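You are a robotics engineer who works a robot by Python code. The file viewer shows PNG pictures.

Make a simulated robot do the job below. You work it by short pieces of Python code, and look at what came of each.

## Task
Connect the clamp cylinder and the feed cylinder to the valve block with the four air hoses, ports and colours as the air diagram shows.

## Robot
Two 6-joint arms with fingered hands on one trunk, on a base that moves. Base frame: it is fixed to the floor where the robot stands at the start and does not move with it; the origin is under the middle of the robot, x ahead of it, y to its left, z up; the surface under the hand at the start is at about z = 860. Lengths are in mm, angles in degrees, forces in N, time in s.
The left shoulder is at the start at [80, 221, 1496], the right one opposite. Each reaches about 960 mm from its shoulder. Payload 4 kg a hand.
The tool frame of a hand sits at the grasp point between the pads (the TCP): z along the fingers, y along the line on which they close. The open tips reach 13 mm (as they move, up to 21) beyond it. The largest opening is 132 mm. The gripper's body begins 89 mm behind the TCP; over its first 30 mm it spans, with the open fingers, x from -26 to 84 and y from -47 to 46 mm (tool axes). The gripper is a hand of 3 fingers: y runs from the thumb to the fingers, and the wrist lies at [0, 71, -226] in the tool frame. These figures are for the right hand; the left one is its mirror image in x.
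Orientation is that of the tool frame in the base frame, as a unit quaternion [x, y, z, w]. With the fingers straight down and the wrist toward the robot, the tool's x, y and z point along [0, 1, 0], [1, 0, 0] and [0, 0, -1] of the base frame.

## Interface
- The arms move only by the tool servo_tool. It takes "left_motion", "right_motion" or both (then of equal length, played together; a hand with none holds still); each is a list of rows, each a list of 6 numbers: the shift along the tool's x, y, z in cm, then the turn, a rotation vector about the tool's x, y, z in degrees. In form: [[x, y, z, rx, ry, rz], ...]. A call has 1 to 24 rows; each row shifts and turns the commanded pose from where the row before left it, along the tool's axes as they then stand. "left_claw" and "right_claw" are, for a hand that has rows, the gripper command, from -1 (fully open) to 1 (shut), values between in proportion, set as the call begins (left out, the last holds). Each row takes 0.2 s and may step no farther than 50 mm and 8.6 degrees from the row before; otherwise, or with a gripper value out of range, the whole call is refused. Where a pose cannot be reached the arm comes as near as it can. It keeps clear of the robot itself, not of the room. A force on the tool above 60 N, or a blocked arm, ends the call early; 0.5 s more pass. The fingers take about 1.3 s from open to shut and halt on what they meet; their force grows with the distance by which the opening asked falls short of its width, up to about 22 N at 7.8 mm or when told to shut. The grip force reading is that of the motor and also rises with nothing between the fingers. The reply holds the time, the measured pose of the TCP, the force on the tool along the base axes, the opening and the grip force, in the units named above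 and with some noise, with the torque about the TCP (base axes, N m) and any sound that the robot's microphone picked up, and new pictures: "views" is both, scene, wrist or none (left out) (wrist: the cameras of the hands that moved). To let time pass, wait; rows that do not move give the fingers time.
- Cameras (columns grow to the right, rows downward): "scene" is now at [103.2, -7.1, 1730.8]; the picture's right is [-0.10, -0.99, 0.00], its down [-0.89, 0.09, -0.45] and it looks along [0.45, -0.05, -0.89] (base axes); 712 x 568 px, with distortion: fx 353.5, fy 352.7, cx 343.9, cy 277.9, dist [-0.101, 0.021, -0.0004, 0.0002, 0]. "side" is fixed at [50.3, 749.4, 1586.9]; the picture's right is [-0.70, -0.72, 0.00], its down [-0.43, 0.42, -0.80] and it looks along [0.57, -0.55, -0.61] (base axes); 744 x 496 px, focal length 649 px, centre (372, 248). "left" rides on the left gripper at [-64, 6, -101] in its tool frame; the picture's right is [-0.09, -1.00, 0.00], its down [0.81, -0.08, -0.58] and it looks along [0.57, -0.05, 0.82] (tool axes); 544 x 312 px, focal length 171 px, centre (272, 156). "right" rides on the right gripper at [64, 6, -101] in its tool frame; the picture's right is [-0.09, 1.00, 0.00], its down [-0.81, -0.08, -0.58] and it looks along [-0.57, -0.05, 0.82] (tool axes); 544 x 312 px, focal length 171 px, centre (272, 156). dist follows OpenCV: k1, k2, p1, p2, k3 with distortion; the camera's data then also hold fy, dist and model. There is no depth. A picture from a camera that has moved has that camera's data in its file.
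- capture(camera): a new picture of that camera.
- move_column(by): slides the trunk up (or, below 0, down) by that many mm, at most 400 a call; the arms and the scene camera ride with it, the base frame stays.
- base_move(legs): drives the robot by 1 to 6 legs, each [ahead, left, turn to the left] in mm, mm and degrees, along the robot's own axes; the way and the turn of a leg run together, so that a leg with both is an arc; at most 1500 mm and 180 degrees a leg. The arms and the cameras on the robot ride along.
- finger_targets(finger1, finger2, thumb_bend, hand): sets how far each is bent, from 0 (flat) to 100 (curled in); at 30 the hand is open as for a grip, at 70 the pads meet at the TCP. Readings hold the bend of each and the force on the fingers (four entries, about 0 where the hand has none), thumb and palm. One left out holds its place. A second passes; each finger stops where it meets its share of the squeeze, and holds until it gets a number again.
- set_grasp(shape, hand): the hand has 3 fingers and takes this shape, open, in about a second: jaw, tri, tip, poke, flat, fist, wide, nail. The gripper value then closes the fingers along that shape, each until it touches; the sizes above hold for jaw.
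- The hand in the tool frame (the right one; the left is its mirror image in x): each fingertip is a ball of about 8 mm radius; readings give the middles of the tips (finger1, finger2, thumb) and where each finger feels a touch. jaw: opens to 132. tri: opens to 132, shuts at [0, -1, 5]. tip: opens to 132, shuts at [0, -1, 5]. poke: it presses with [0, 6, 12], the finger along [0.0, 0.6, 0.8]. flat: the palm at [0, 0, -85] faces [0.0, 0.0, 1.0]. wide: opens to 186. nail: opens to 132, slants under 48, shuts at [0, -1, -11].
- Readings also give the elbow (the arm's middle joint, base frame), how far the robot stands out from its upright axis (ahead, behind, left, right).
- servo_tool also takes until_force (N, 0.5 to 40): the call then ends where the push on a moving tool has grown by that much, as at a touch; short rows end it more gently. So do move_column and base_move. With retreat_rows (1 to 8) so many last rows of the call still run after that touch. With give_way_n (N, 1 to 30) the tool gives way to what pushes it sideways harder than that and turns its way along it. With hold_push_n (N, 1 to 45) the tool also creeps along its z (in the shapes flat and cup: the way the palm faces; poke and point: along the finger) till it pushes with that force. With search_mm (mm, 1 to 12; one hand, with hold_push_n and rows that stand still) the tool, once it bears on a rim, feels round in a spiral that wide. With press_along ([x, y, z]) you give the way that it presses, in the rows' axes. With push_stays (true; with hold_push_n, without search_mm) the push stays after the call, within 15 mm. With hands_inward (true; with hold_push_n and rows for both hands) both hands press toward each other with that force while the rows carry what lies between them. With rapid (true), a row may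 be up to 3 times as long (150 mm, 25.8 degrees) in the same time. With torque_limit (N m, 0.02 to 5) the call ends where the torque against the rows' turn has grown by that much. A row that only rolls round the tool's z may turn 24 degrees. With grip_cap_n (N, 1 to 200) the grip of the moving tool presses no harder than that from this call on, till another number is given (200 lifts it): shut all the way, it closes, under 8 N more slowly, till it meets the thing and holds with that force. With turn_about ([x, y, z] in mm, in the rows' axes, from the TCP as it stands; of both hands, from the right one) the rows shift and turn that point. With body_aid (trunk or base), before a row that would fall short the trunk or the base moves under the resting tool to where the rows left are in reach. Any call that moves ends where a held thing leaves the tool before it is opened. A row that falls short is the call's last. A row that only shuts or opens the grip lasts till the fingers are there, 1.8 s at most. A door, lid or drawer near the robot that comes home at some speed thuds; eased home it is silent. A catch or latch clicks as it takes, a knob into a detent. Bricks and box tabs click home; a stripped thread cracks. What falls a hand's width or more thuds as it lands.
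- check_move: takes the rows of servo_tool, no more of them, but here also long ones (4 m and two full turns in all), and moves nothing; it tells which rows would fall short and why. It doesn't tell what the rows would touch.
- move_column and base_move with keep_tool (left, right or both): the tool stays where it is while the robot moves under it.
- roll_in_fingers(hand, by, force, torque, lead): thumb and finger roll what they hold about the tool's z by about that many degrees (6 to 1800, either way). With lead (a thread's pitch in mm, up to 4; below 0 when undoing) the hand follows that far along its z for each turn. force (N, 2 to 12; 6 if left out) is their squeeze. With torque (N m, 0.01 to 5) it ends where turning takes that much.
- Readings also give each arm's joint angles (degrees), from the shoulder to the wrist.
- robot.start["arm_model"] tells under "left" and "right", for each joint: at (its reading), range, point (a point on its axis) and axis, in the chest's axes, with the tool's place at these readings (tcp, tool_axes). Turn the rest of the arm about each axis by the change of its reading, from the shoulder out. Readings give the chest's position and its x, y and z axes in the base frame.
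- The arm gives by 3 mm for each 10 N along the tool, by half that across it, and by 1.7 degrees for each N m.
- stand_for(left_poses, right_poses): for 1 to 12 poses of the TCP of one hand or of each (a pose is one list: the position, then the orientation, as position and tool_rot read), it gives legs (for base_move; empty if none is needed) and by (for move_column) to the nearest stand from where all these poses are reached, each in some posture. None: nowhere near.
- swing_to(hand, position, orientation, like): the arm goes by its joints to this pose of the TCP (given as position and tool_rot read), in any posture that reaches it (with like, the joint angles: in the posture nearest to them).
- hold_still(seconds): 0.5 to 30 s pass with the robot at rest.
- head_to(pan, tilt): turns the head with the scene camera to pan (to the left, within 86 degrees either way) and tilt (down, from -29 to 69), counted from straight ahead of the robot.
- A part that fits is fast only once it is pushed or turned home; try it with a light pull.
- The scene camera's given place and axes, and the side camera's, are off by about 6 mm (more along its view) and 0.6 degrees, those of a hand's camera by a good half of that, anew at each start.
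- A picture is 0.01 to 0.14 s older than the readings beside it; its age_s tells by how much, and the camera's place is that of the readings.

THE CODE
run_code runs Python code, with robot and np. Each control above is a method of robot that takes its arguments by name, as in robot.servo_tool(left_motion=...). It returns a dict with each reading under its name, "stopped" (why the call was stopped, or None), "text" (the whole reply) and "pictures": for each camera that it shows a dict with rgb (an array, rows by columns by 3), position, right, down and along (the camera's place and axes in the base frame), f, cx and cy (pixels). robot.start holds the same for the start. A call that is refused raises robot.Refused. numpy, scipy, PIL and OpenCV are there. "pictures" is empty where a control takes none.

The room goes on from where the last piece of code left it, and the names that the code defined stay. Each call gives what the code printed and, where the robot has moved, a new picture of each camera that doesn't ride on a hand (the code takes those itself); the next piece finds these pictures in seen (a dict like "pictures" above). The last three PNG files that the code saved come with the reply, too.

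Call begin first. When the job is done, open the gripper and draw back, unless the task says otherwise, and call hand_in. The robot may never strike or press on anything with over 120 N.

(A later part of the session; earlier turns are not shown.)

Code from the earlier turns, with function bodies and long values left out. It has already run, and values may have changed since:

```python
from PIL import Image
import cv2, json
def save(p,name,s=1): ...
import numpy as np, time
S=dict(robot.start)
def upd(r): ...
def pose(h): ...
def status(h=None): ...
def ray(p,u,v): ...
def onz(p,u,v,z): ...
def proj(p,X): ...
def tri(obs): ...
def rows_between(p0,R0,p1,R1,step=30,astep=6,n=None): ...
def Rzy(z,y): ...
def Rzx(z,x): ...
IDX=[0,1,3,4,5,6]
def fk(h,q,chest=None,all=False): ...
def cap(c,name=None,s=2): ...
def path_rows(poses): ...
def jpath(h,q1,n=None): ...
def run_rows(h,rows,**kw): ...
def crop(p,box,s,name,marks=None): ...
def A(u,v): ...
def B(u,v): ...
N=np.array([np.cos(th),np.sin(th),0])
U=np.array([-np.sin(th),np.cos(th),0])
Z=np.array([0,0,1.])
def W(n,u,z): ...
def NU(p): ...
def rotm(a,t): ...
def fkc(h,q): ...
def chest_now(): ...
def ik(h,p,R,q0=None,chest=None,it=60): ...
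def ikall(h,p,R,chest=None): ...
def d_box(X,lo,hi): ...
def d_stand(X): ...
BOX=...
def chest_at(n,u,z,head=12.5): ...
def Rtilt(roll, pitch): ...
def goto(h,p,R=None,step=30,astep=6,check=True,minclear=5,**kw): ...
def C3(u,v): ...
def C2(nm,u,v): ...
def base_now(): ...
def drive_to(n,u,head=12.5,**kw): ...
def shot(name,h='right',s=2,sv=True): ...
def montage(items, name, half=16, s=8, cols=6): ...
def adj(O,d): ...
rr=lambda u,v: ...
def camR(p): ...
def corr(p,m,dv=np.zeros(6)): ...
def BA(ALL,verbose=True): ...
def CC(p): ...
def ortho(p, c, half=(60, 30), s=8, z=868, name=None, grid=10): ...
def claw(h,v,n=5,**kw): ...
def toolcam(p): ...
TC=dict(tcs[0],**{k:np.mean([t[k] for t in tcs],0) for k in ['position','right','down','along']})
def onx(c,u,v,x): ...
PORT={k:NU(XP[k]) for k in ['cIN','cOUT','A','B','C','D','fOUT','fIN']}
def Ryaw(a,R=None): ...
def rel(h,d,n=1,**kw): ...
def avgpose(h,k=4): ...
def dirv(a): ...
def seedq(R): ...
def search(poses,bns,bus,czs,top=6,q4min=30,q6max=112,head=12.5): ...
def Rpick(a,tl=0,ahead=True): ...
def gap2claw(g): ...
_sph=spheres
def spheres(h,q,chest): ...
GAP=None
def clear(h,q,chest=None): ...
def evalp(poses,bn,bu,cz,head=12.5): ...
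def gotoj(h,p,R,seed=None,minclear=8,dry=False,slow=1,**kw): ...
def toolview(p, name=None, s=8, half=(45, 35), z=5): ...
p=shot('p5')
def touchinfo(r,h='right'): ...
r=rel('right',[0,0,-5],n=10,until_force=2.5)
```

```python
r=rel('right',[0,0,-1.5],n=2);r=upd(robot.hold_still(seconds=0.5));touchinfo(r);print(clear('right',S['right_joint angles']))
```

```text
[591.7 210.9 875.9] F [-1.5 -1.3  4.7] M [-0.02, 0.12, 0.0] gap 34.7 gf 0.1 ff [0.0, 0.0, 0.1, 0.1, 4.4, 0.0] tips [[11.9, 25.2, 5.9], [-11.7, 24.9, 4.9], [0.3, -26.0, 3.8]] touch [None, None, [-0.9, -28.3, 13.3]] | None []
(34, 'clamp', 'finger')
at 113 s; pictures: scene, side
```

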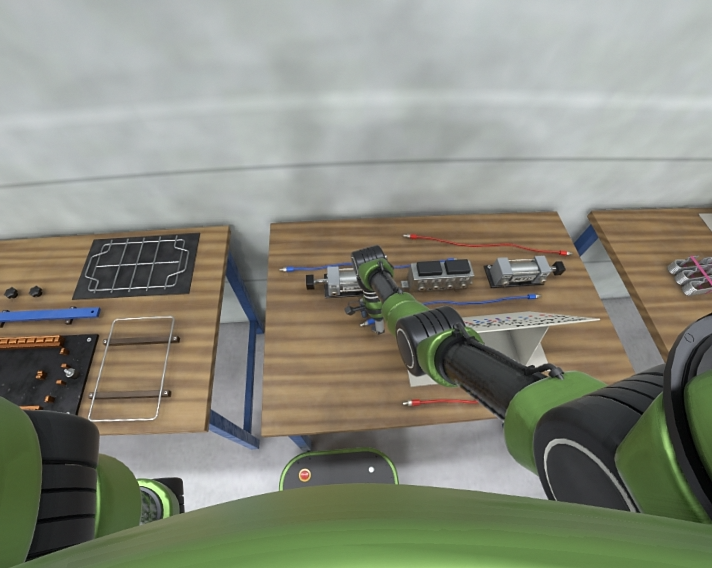

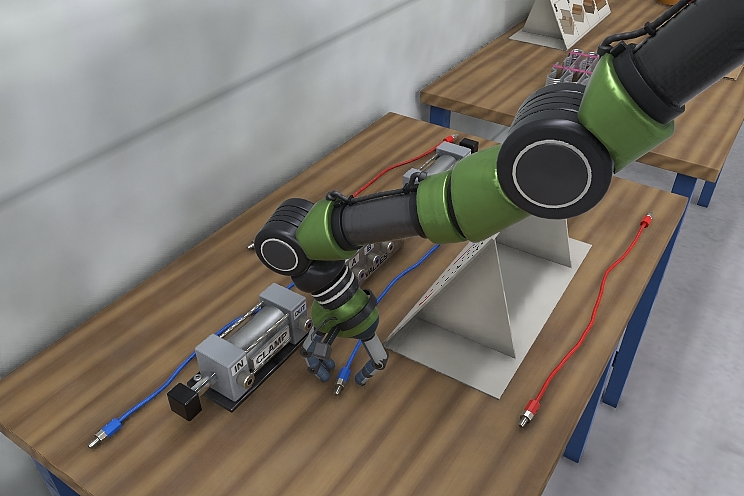

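```python
rel('right',[0,0,5])
upd(robot.move_column(by=-15,keep_tool='right'))
q,e=ik('right',W(593,212,874.5),Rpick(107,-0.5));print(q,e,clear('right',q))
goto('right',W(593,212,877),Rpick(107,-0.5));
r=rel('right',[0,0,-5],n=10,until_force=2.5);touchinfo(r)
p=shot('p6',sv=False);a=toolview(p,z=7)
r=claw('right',1,n=8);touchinfo(r)
p=shot('p7',sv=False);b=toolview(p,z=7)
Image.fromarray(np.hstack([a,b])).save('a.png')
```

```text
[ -12.1   33.3    0.    31.8   -3.1 -104.5   -4.6] 0.015594310701388935 (29, 'clamp', 'finger')
[592.2 211.1 874.8] F [-0.3  0.1  0.7] M [-0.02, 0.0, 0.0] gap 34.7 gf 0.0 ff [0.0, 0.0, 0.1, 0.1, 0.0, 0.0] tips [[11.9, 25.2, 5.9], [-11.7, 24.9, 4.9], [0.3, -26.0, 3.8]] touch None | stopped in row 7 (right hand): the force on the tool changed by as much as was asked; the commanded pose now lies on the row's line, as far along as the tool got []
[592.1 211.1 874.3] F [ 0.6  0.2 -0.2] M [-0.02, 0.01, 0.0] gap 13.3 gf 22.4 ff [9.5, 10.5, 0.0, 0.0, 20.1, 0.0] tips [[11.9, 13.0, 5.2], [-11.9, 13.0, 5.2], [-0.4, -12.9, 2.2]] touch [[10.9, 8.1, 4.4], [-10.4, 8.8, 4.1], [0.2, -7.3, 3.0]] | None []
at 122 s; pictures: scene, side, a.png
```

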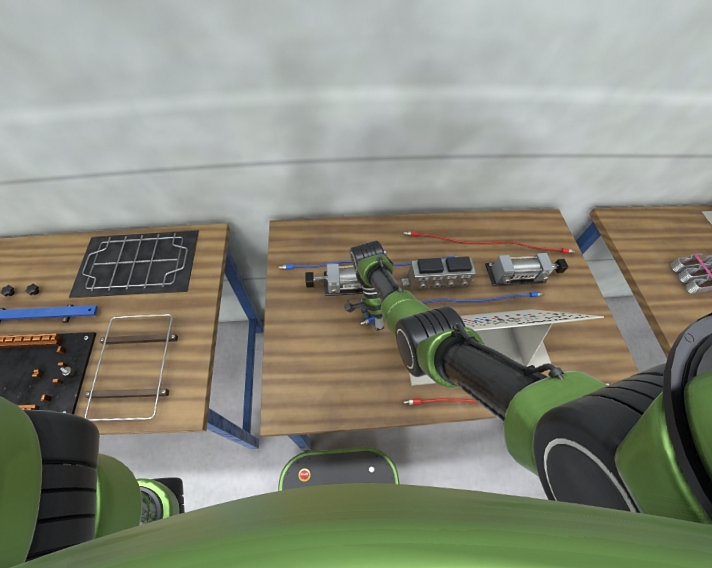

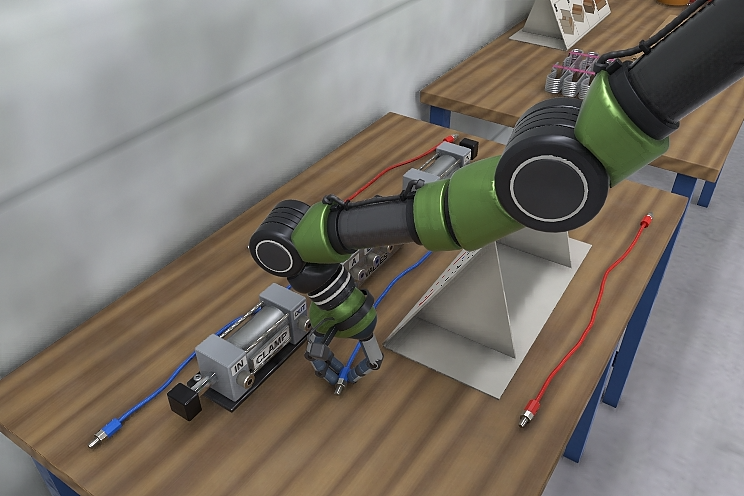

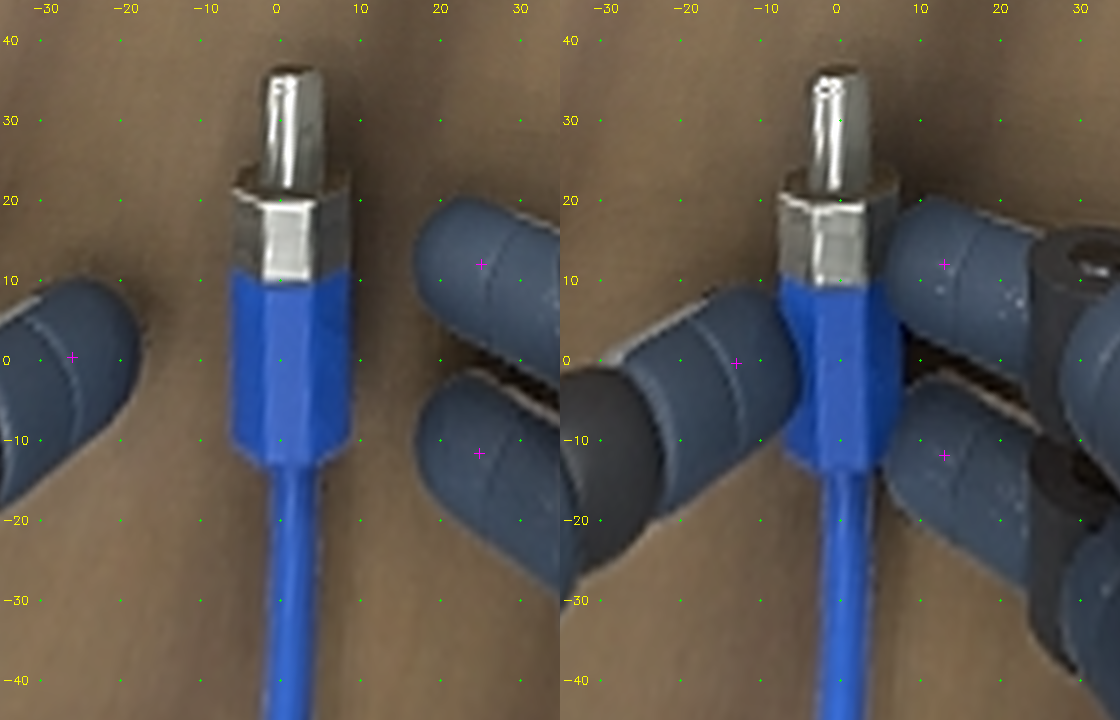

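```python
goto('right',W(595,211,900),Rpick(107,-5),step=10)
upd(robot.move_column(by=15))
gotoj('right',W(625,195,945),Rpick(98,-13),slow=2);status('right')
gotoj('right',W(655,180,965),Rpick(72,-10),slow=2);status('right')
def drive_check(n,u,head=12.5,hs=('right',)):
    b,hd=base_now();c,C=chest_now();d=W(n,u,0)-b
    return min(clear(h,S[h+'_joint angles'],(c+d*t,C)) for t in np.linspace(0,1,12) for h in hs)
print(drive_check(38,200))
p=shot('p8');toolview(p,'a.png',z=7);touchinfo(S)
```

```text
right p [567.6 326.3 944.1] x [-0.35, 0.94, -0.0] y [0.91, 0.34, 0.23] z [0.21, 0.08, -0.97] F [0.5, -1.0, -0.5] gap 12.9 gf 22.1 q [-8.9, 20.7, 0.0, 64.6, 0.3, -112.0, 1.1]
stopped None clock 125.6
right p [601.5 317.4 964.7] x [0.1, 1.0, -0.0] y [0.98, -0.09, 0.17] z [0.17, -0.02, -0.98] F [-0.7, -0.1, -0.9] gap 12.8 gf 21.5 q [-5.2, 27.4, 0.0, 57.5, 12.4, -112.1, 25.2]
stopped None clock 127.7
(19, 'valve', 'finger')
[656.2 179.9 964.6] F [ 0.7 -1.   0.7] M [0.01, -0.03, -0.02] gap 12.9 gf 21.9 ff [9.7, 10.1, 0.1, 0.0, 19.9, 0.1] tips [[10.9, 12.3, 4.1], [-11.9, 13.0, 5.2], [-0.4, -12.9, 2.2]] touch [[11.3, 7.6, 4.6], [-10.7, 7.8, 3.2], [-0.1, -7.3, 2.7]] | None []
at 128 s; pictures: scene, side, p8.png, a.png
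```

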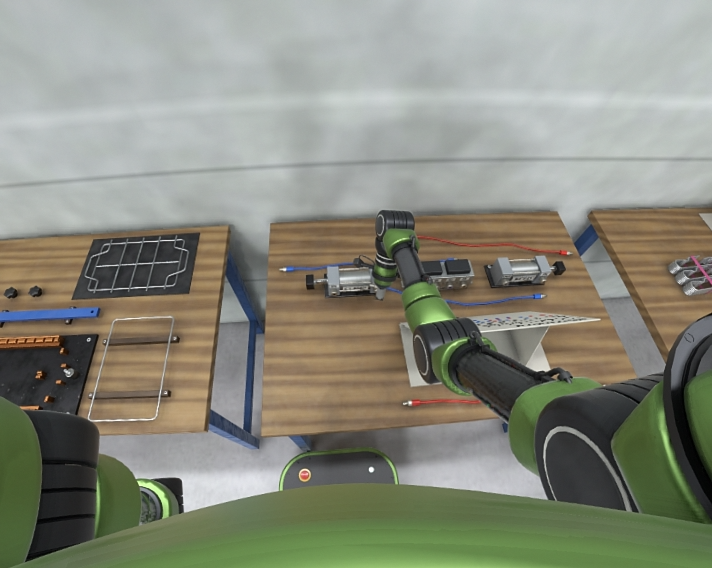

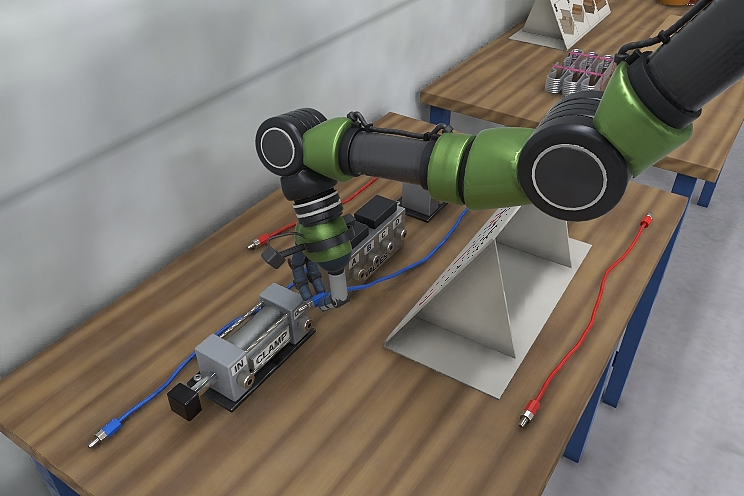

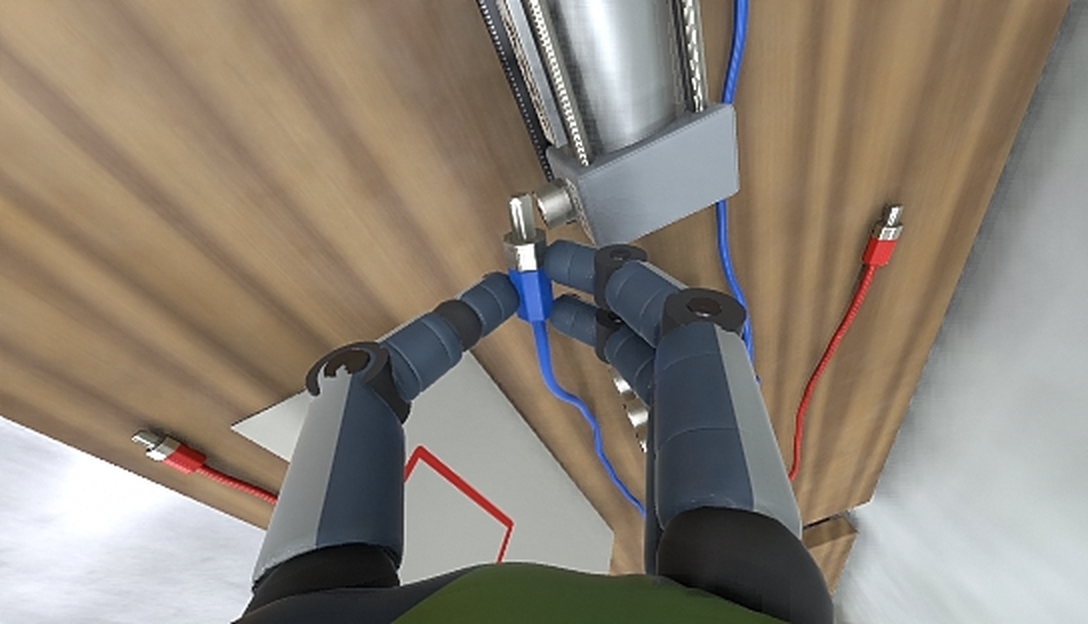

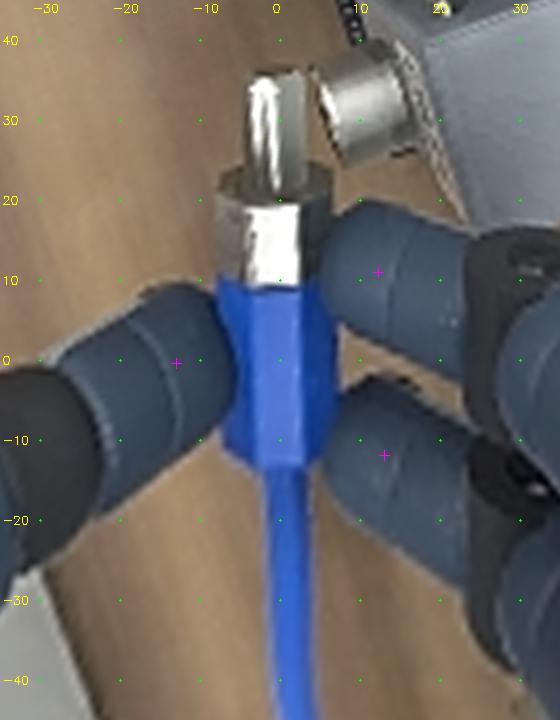

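```python
drive_to(36,200);status('right')
gotoj('right',W(640,47,945),Rpick(35,-8),slow=2,dry=True)
gotoj('right',W(640,47,945),Rpick(35,-8),slow=2);status('right')
for tl in [0,-8,-15]:
  for n,z in [(628,935),(628,909),(650,909)]:
    q,e=ik('right',W(n,47,z),Rpick(0,tl));print(tl,n,z,q,round(e,1),clear('right',q))
p=shot('p9');touchinfo(S)
```

```text
base [ 35.  196.5] 12.5 None
right p [605.4 176.7 965.9] x [0.1, 1.0, -0.0] y [0.98, -0.09, 0.17] z [0.17, -0.02, -0.98] F [-0.6, 0.8, 0.2] gap 12.9 gf 22.2 q [-5.2, 27.4, 0.0, 57.4, 12.4, -112.1, 25.2]
stopped None clock 130.3
q [ -3.4  30.2   0.   48.7  27.1 -96.3  57.3] e 0.18465910945695785 (11, 'valve', 'finger') [[627.0, 41.0, 968.0], [631.0, 41.0, 963.0], [634.0, 42.0, 959.0], [637.0, 42.0, 955.0], [639.0, 44.0, 952.0], [640.0, 45.0, 948.0], [640.0, 47.0, 945.0]]
right p [615.8 181.9 944.1] x [0.68, 0.74, -0.0] y [0.73, -0.67, 0.14] z [0.1, -0.1, -0.99] F [0.2, -0.6, -0.7] gap 11.8 gf 21.7 q [-3.4, 29.1, 0.0, 50.8, 27.1, -97.1, 57.9]
stopped None clock 133.3
0 628 935 [  0.4  23.6   0.   56.5  40.4 -82.8  83.4] 0.0 (14, 'stand', 'fore2')
0 628 909 [  0.4  25.6   0.   48.8  41.1 -78.4  79.6] 0.0 (8, 'stand', 'fore2')
0 650 909 [  0.4  31.4   0.   39.1  41.7 -75.5  77. ] 0.0 (14, 'valve', 'finger')
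-8 628 935 [ -3.2  23.3   0.   58.3  32.4 -81.3  88.3] 0.0 (17, 'stand', 'fore2')
-8 628 909 [ -3.2  25.1   0.   51.   33.  -76.6  85.2] 0.0 (10, 'stand', 'fore2')
-8 650 909 [ -3.   30.6   0.   41.9  33.5 -73.7  83.1] 0.0 (14, 'valve', 'finger')
-15 628 935 [ -6.3  23.7   0.   58.3  25.3 -80.1  92.4] 0.1 (19, 'stand', 'fore2')
-15 628 909 [ -6.3  25.4   0.   51.1  25.8 -75.1  90. ] 0.1 (11, 'stand', 'fore2')
-15 650 909 [ -6.1  30.8   0.   42.   26.3 -72.   88.1] 0.1 (14, 'valve', 'finger')
[640.6  44.3 944.1] F [ 0.5  0.6 -0.9] M [-0.02, -0.03, 0.03] gap 11.8 gf 22.3 ff [8.8, 9.7, 0.0, 0.0, 18.5, 0.0] tips [[10.9, 12.3, 4.1], [-11.6, 11.8, 4.6], [0.4, -15.1, 3.9]] touch [[10.4, 6.8, 4.0], [-9.8, 7.0, 3.9], [-0.5, -7.9, 4.6]] | None []
at 134 s; pictures: scene, side, p9.png
```

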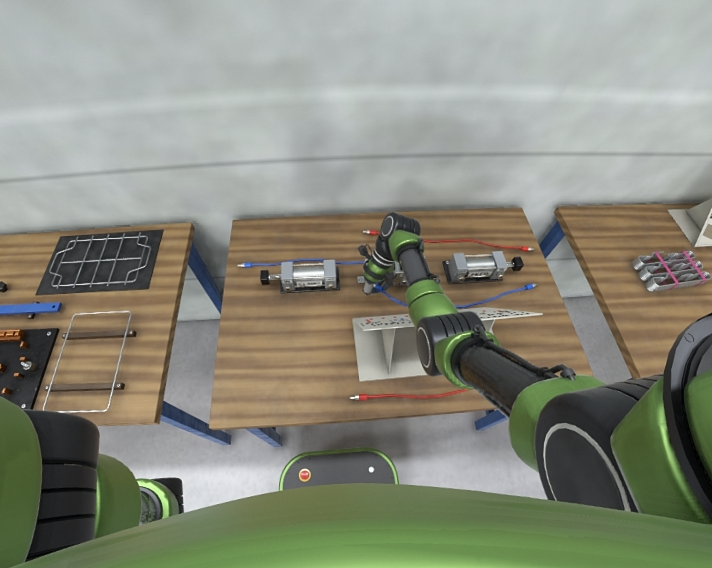

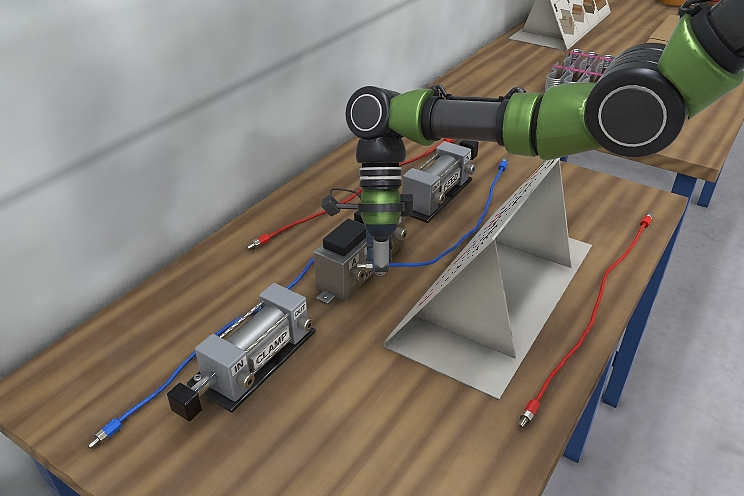

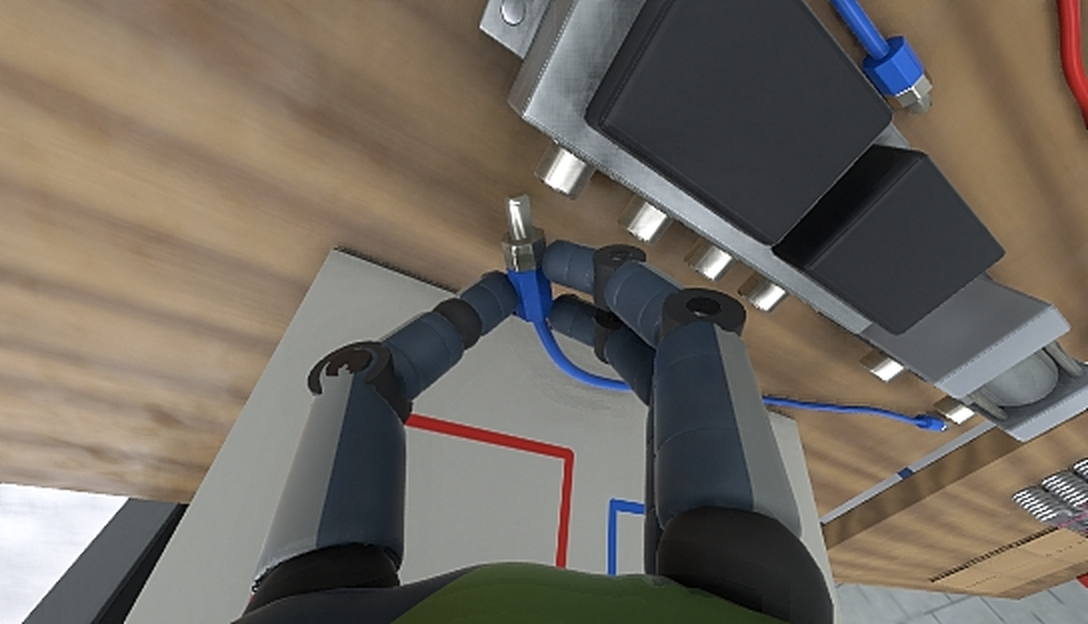

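```python
TIP=np.array([36.3,-0.8,6.3])
def pre(port,R,gap,tip=None): return W(*PORT[port])-R.apply(TIP if tip is None else tip)-gap*N
R=Rpick(0,-8)
gotoj('right',pre('A',R,8)+[0,0,22],R,slow=2,minclear=5)
goto('right',pre('A',R,6),R,step=8,minclear=3);status('right')
p=shot('p10');touchinfo(S)
def portmarks(p,port):
    c=W(*PORT[port]);a=np.linspace(0,2*np.pi,8,endpoint=False)
    return proj(CC(p),[c]+[c+11*(np.cos(t)*U+np.sin(t)*Z) for t in a])
toolview(p,'a.png',z=6.3,half=(70,40),s=7)
pp,R=pose('right');print('port in tool',R.inv().apply(W(*PORT['A'])-pp))
```

```text
right p [602.7 183.2 908.6] x [0.98, 0.22, 0.0] y [0.22, -0.97, 0.14] z [0.03, -0.14, -0.99] F [0.3, 0.5, -0.2] gap 12.3 gf 15.5 q [-3.1, 23.9, 0.0, 53.1, 33.0, -77.3, 85.5]
stopped None clock 137.9
[627.9  48.3 908.7] F [ 0.7  0.2 -0.2] M [-0.02, -0.02, 0.01] gap 12.3 gf 15.1 ff [6.0, 7.4, 0.0, 0.0, 13.7, 0.0] tips [[10.9, 12.3, 4.1], [-12.1, 12.4, 4.1], [0.4, -15.1, 3.9]] touch [[11.2, 6.5, 4.0], [-9.8, 6.7, 4.2], [0.3, -7.9, 3.7]] | None []
port in tool [43.   0.3  6.5]
at 138 s; pictures: scene, side, p10.png, a.png
```

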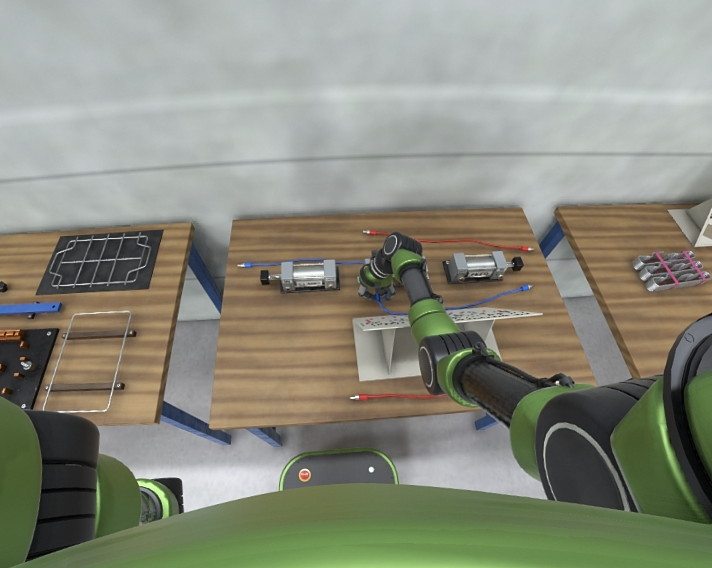

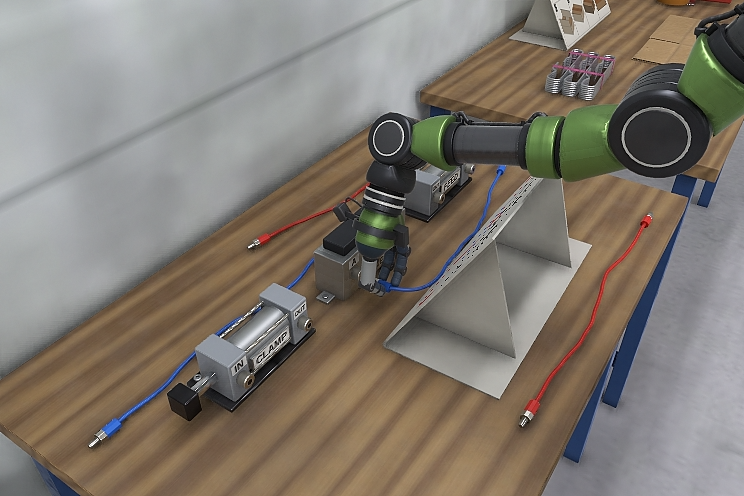

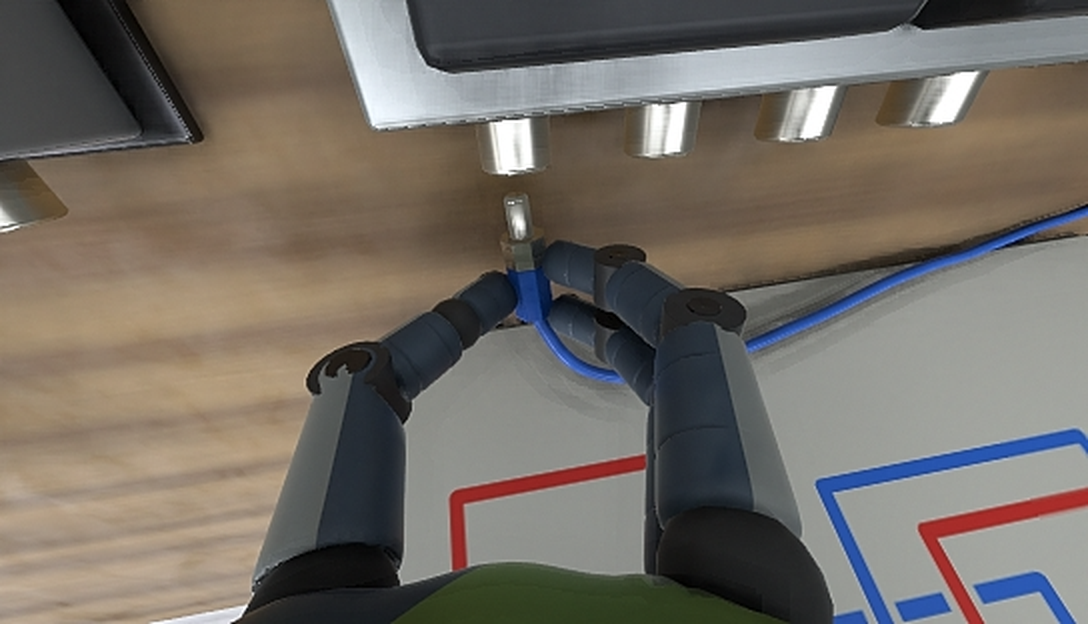

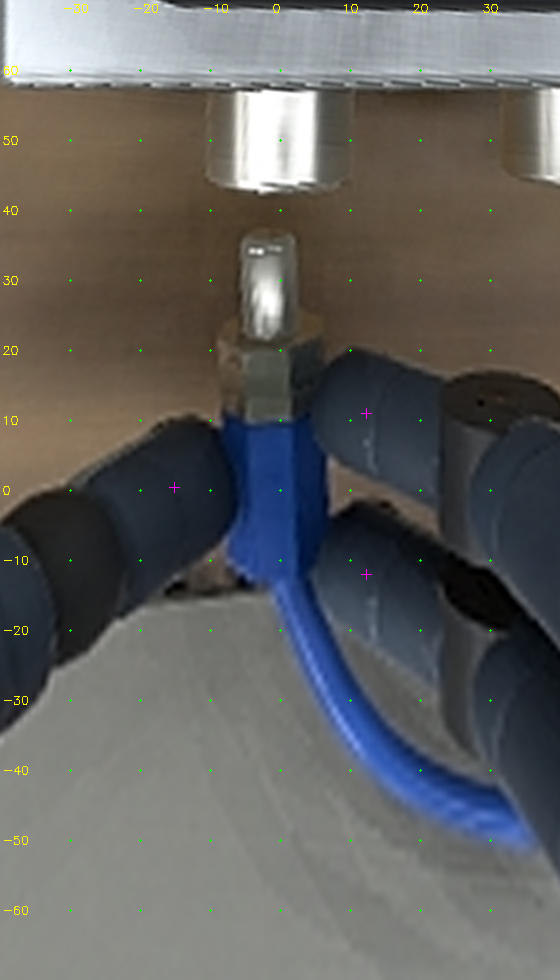

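```python
pp,R=pose('right')
rel('right',R.apply([0,1.3,0]))
r=rel('right',20*N,n=20,until_force=4);touchinfo(r);print(r['text'][-400:])
p=shot('p11',sv=False);toolview(p,'a.png',z=6.3,half=(60,40),s=7);touchinfo(S)
```

```text
[639.6  45.6 910.6] F [-1.8  0.2  1.8] M [0.01, -0.04, 0.01] gap 12.8 gf 21.8 ff [9.4, 11.0, 0.1, 0.0, 20.0, 0.1] tips [[10.9, 12.3, 4.1], [-12.0, 12.6, 4.7], [0.5, -12.8, 3.6]] touch [[10.9, 6.3, 4.0], [-10.3, 8.3, 3.9], [0.0, -7.1, 2.9]] | stopped in row 14 (right hand): the force on the tool changed by as much as was asked; the commanded pose now lies on the row's line, as far along as the tool got []
g: [-8.4, 199.5, 12.5]
stands out: [694.0, 290.0, 813.0, 295.0]
chest position: [-7.3, 203.7, 1583.3]
chest axes: [[0.9761, 0.2174, -0.0015], [-0.2174, 0.9761, -0.0009], [0.0013, 0.0012, 1.0]]
head pan, tilt: [-4.9, 58.0]
stops so far: 1
stopped in row 14 (right hand): the force on the tool changed by as much as was asked; the commanded pose now lies on the row's line, as far along as the tool got
[639.6  45.6 910.8] F [-1.4 -0.6  2.1] M [-0.01, -0.03, -0.01] gap 12.1 gf 16.0 ff [6.4, 8.9, 0.2, 0.0, 14.6, 0.0] tips [[12.3, 13.2, 4.0], [-12.0, 12.6, 4.7], [0.3, -13.6, 2.6]] touch [[10.9, 6.3, 4.5], [-9.9, 7.8, 3.9], [0.0, -7.0, 4.2]] | None []
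at 143 s; pictures: scene, side, a.png
```

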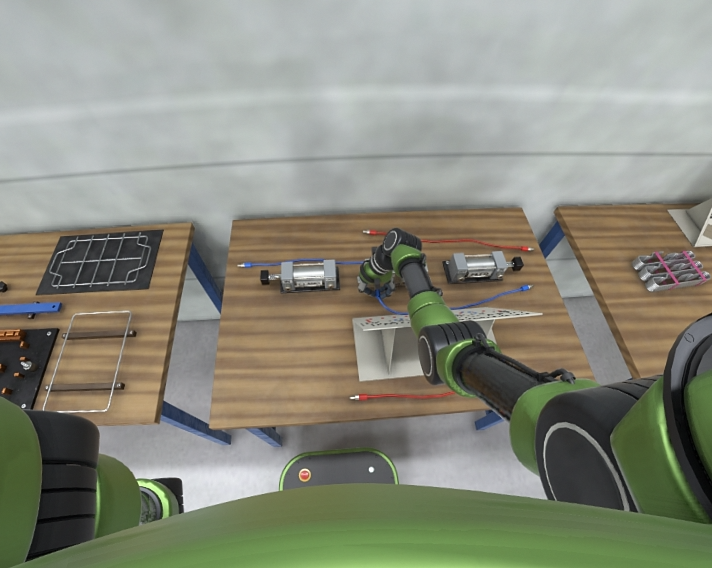

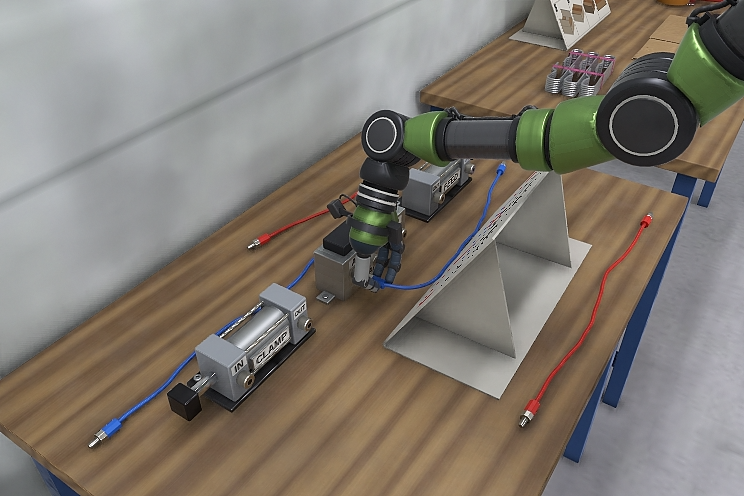

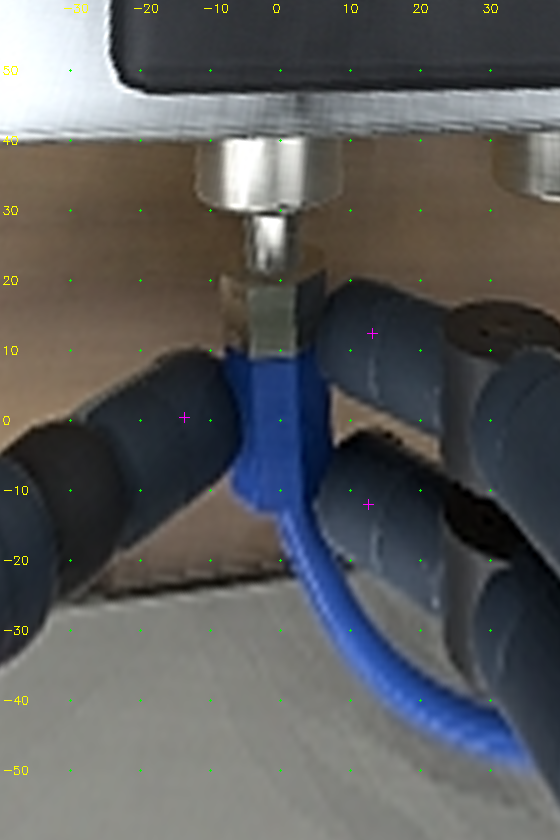

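```python
rel('right',[0,0,0.5])
r=rel('right',12*N,n=16,until_force=14);touchinfo(r);print(r['text'][-400:])
p=shot('p12',sv=False);toolview(p,'a.png',z=6.3,half=(60,40),s=7);touchinfo(S)
```

```text
[645.   46.5 909.6] F [-14.7   0.4   3. ] M [0.02, 0.02, 0.0] gap 12.7 gf 21.7 ff [9.3, 11.9, 0.1, 0.1, 21.4, 0.0] tips [[11.9, 11.5, 3.8], [-11.3, 12.7, 4.0], [0.0, -13.2, 1.5]] touch [[10.9, 7.1, 3.5], [-11.2, 8.0, 4.2], [-0.2, -7.7, 3.0]] | None []
7]
right_elbow: [323.9, 62.5, 1276.1]
right joints allow a turn about the tool's z of: [70.0, -20.0]
trunk travel left (down, up): [-837.0, 3.0]
robot x, y, heading: [-8.5, 199.5, 12.4]
stands out: [699.0, 290.0, 813.0, 294.0]
chest position: [-11.2, 204.1, 1584.6]
chest axes: [[0.9761, 0.2173, 0.0005], [-0.2173, 0.9761, -0.0011], [-0.0008, 0.001, 1.0]]
head pan, tilt: [-4.9, 58.0]
stops so far: 1
[645.1  46.6 909.6] F [-13.9   0.4   2.7] M [-0.01, 0.01, 0.01] gap 12.7 gf 22.5 ff [9.4, 12.0, 0.1, 0.0, 21.6, 0.0] tips [[11.9, 11.5, 3.8], [-11.3, 12.7, 4.0], [0.0, -13.2, 1.5]] touch [[11.3, 6.2, 4.0], [-11.2, 7.8, 3.2], [-0.2, -7.3, 2.5]] | None []
at 147 s; pictures: scene, side, a.png
```

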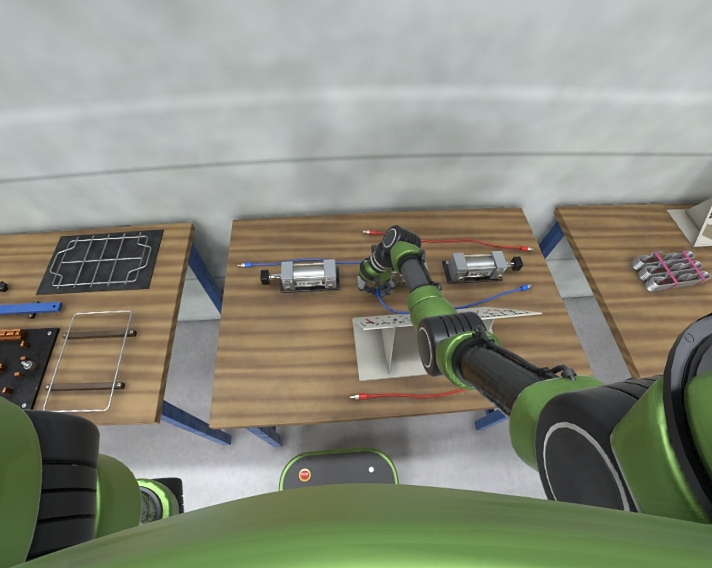

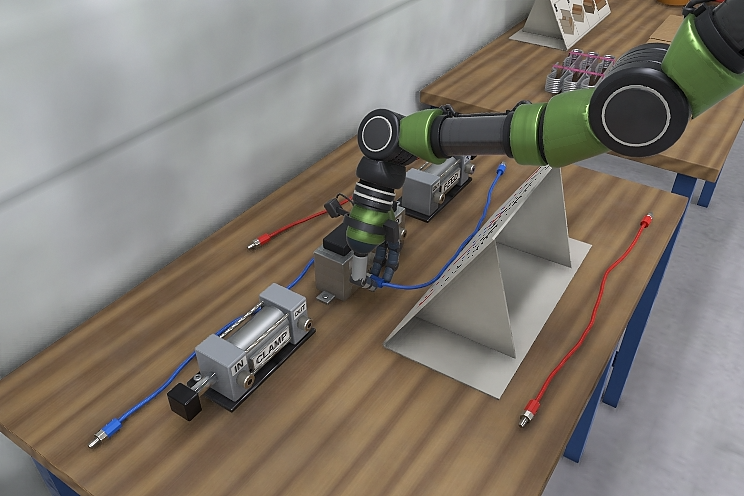

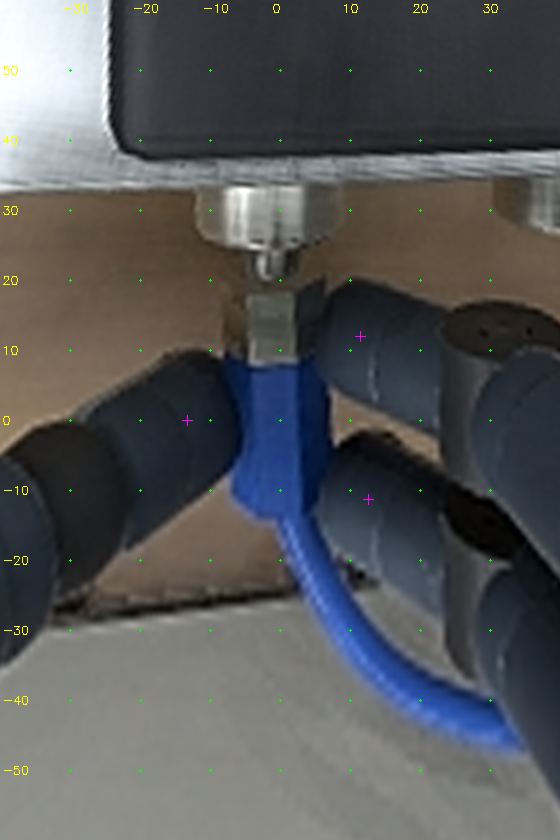

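```python
import re
def sounds(r):
    return [l for l in r['text'].split('\n') if re.search('sound|click|thud|heard|snap|microph',l)]
def brief(r,h='right'):
    print(NU(r[h+'_position']),'F',NU(r[h+'_contact_force']),'gap',r[h+'_finger_gap'],'gf',r[h+'_grasp_force'],'ff',r[h+'_finger forces'][:2],r[h+'_finger forces'][4],r['stopped'] and r['stopped'][:70],sounds(r))
for i in range(7):
    r=rel('right',1.5*N,n=2);brief(r)
    if sounds(r) or NU(r['right_contact_force'])[0]<-27: break
p=shot('p13',sv=False);toolview(p,'a.png',z=6.3,half=(60,40),s=7);touchinfo(S)
```

```text
[645.6  44.5 908.9] F [-15.4   0.7   3.4] gap 12.7 gf 22.2 ff [9.6, 12.0] 21.6 None []
[645.9  44.6 908.7] F [-18.1   0.6   4.7] gap 12.7 gf 22.0 ff [9.6, 12.0] 21.8 None []
[646.1  44.7 908.5] F [-19.7   1.6   4.7] gap 13.4 gf 22.3 ff [10.4, 11.7] 23.0 None []
[645.9  47.2 909. ] F [-21.7   1.2   4.8] gap 13.5 gf 22.2 ff [10.5, 12.0] 23.1 None []
[645.8  46.3 908.9] F [-22.1   1.5   3.9] gap 13.6 gf 21.7 ff [10.6, 11.7] 23.3 None []
[646.3  46.5 908.8] F [-22.6   1.5   4.9] gap 13.9 gf 21.9 ff [10.5, 11.4] 23.5 None []
[649.8  46.8 909.6] F [-20.8   2.4   5.1] gap 13.6 gf 21.6 ff [10.2, 11.3] 23.8 None ['heard: snap']
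[649.7  46.7 909.6] F [-18.6   3.2   5. ] M [0.0, 0.06, 0.04] gap 13.6 gf 21.7 ff [9.7, 10.9, 0.1, 0.0, 23.9, 0.0] tips [[12.1, 13.0, 3.8], [-11.8, 12.6, 4.3], [0.0, -13.2, 1.5]] touch [[11.5, 6.9, 3.9], [-10.7, 8.1, 3.7], [0.5, -7.0, 2.6]] | None [('heard', 'snap')]
at 152 s; pictures: scene, side, a.png
```

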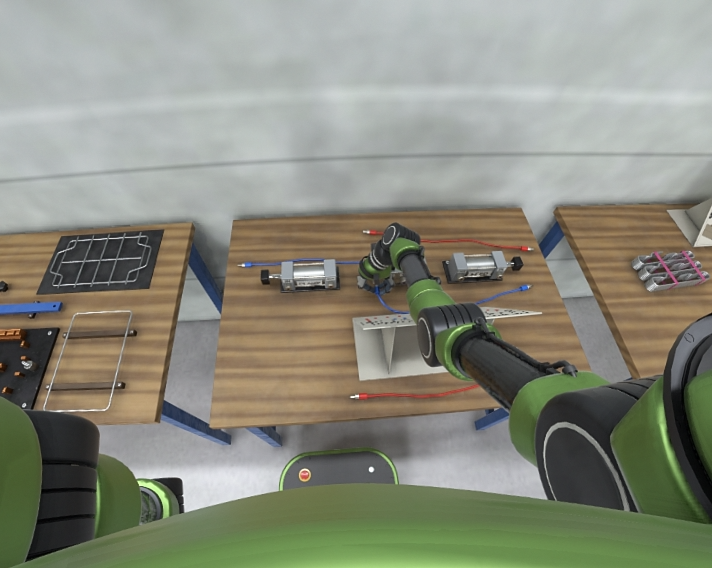

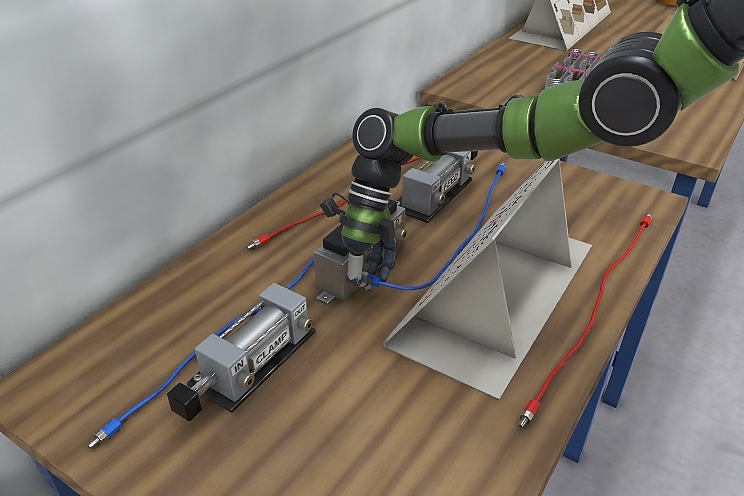

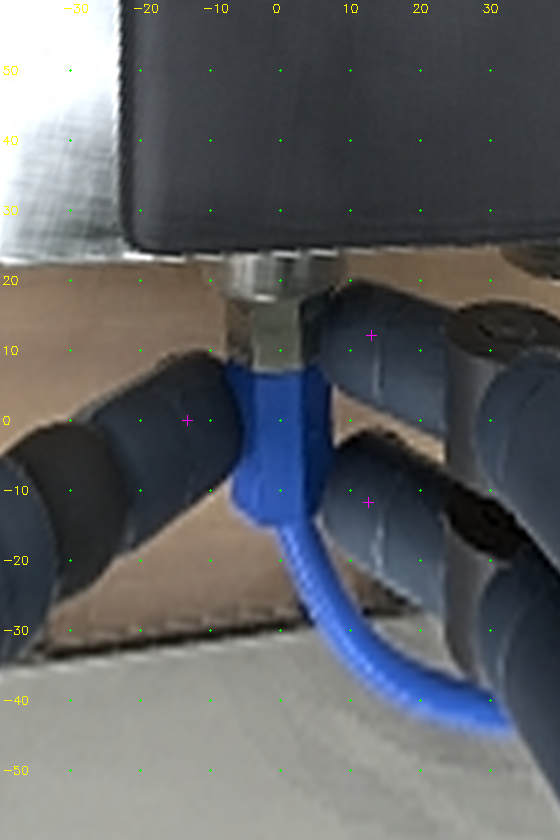

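```python
def pulltest(target=6,h='right'):
    for i in range(16):
        F=NU(S[h+'_contact_force'])[0]
        if F>target-1: break
        st=min(4,max(1,(target-F)*0.35))
        r=rel(h,-st*N,n=2);brief(r,h)
    p_pull=NU(S[h+'_position'])
    for i in range(5):
        F=NU(S[h+'_contact_force'])
        if np.abs(F).max()<1.5: break
        r=rel(h,W(*(F*[0.45,0.25,0.25])),n=2);brief(r,h)
pulltest()
p=shot('p14',sv=False);toolview(p,'a.png',z=6.3,half=(60,40),s=7);touchinfo(S)
```

```text
[649.4  46.7 909.8] F [-13.    2.7   2.6] gap 13.6 gf 22.6 ff [9.8, 10.9] 23.2 None []
[651.1  47.2 910.3] F [-7.2  3.1  1.7] gap 13.6 gf 22.0 ff [9.6, 10.8] 23.0 None []
[650.6  47.2 910.7] F [ 0.3  1.7 -1. ] gap 13.6 gf 21.6 ff [9.5, 10.3] 22.3 None []
[650.2  47.9 909.3] F [ 3.7  2.8 -1.3] gap 13.6 gf 22.1 ff [9.3, 10.0] 22.0 None []
[650.1  47.9 909.3] F [ 5.1  2.3 -2. ] gap 13.6 gf 21.8 ff [9.3, 9.8] 22.0 None []
[650.3  47.9 909.3] F [ 2.9  3.3 -0.8] gap 13.6 gf 21.8 ff [9.2, 10.2] 22.3 None []
[650.3  48.1 908.9] F [0.1 0.6 0.9] gap 13.6 gf 21.7 ff [10.1, 11.1] 21.8 None []
[650.3  48.2 908.9] F [-0.3  0.1  1.1] M [-0.01, 0.0, 0.01] gap 13.6 gf 21.6 ff [10.2, 11.1, 0.0, 0.0, 21.7, 0.0] tips [[12.1, 13.0, 3.8], [-11.8, 12.6, 4.3], [0.0, -13.2, 1.5]] touch [[11.2, 8.1, 4.1], [-10.5, 8.1, 4.1], [0.3, -6.8, 3.2]] | None [('heard', 'snap')]
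at 157 s; pictures: scene, side, a.png
```

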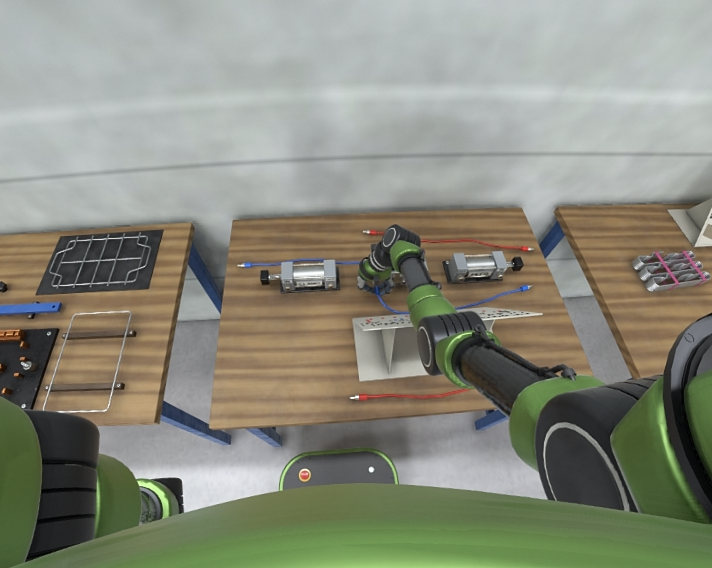

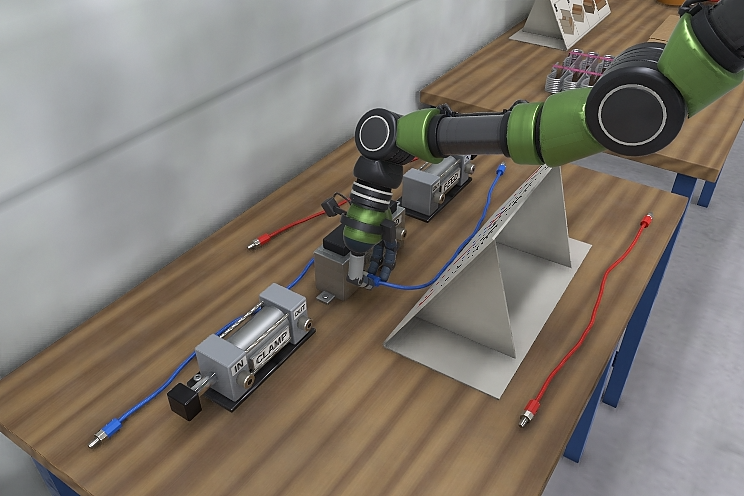

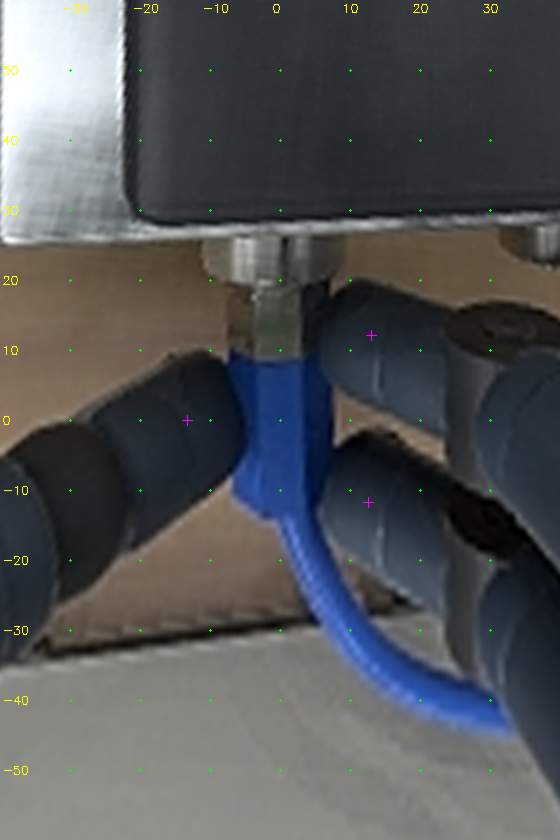

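```python
S.pop('heard',None)
def upd(r):
    for k in ['heard','right_touch','left_touch']: S.pop(k,None)
    for k,v in r.items():
        if k not in ('pictures',): S[k]=v
    if 'heard' in r: print('HEARD',r['heard'])
    return r
def release(g=26,h='right',up=60):
    r=claw(h,gap2claw(g),n=5);brief(r,h)
    r=rel(h,W(-4,0,20),n=4,until_force=6);brief(r,h)
    r=rel(h,W(-6,0,up-20),n=3);brief(r,h)
release()
gotoj('right',W(640,20,1020),Rpick(0,-8))
p=shot('p15')
```

```text
[649.9  48.2 908.8] F [0.5 0.6 0.6] gap 26.4 gf 0.1 ff [0.1, 0.0] 0.0 None []
[646.3  48.3 929.7] F [ 0.3 -0.2 -0.1] gap 26.4 gf 0.0 ff [0.0, 0.1] 0.1 None []
[640.1  47.5 970.6] F [0.  0.  0.2] gap 26.4 gf 0.0 ff [0.0, 0.1] 0.0 None []
at 163 s; pictures: scene, side, p15.png
```

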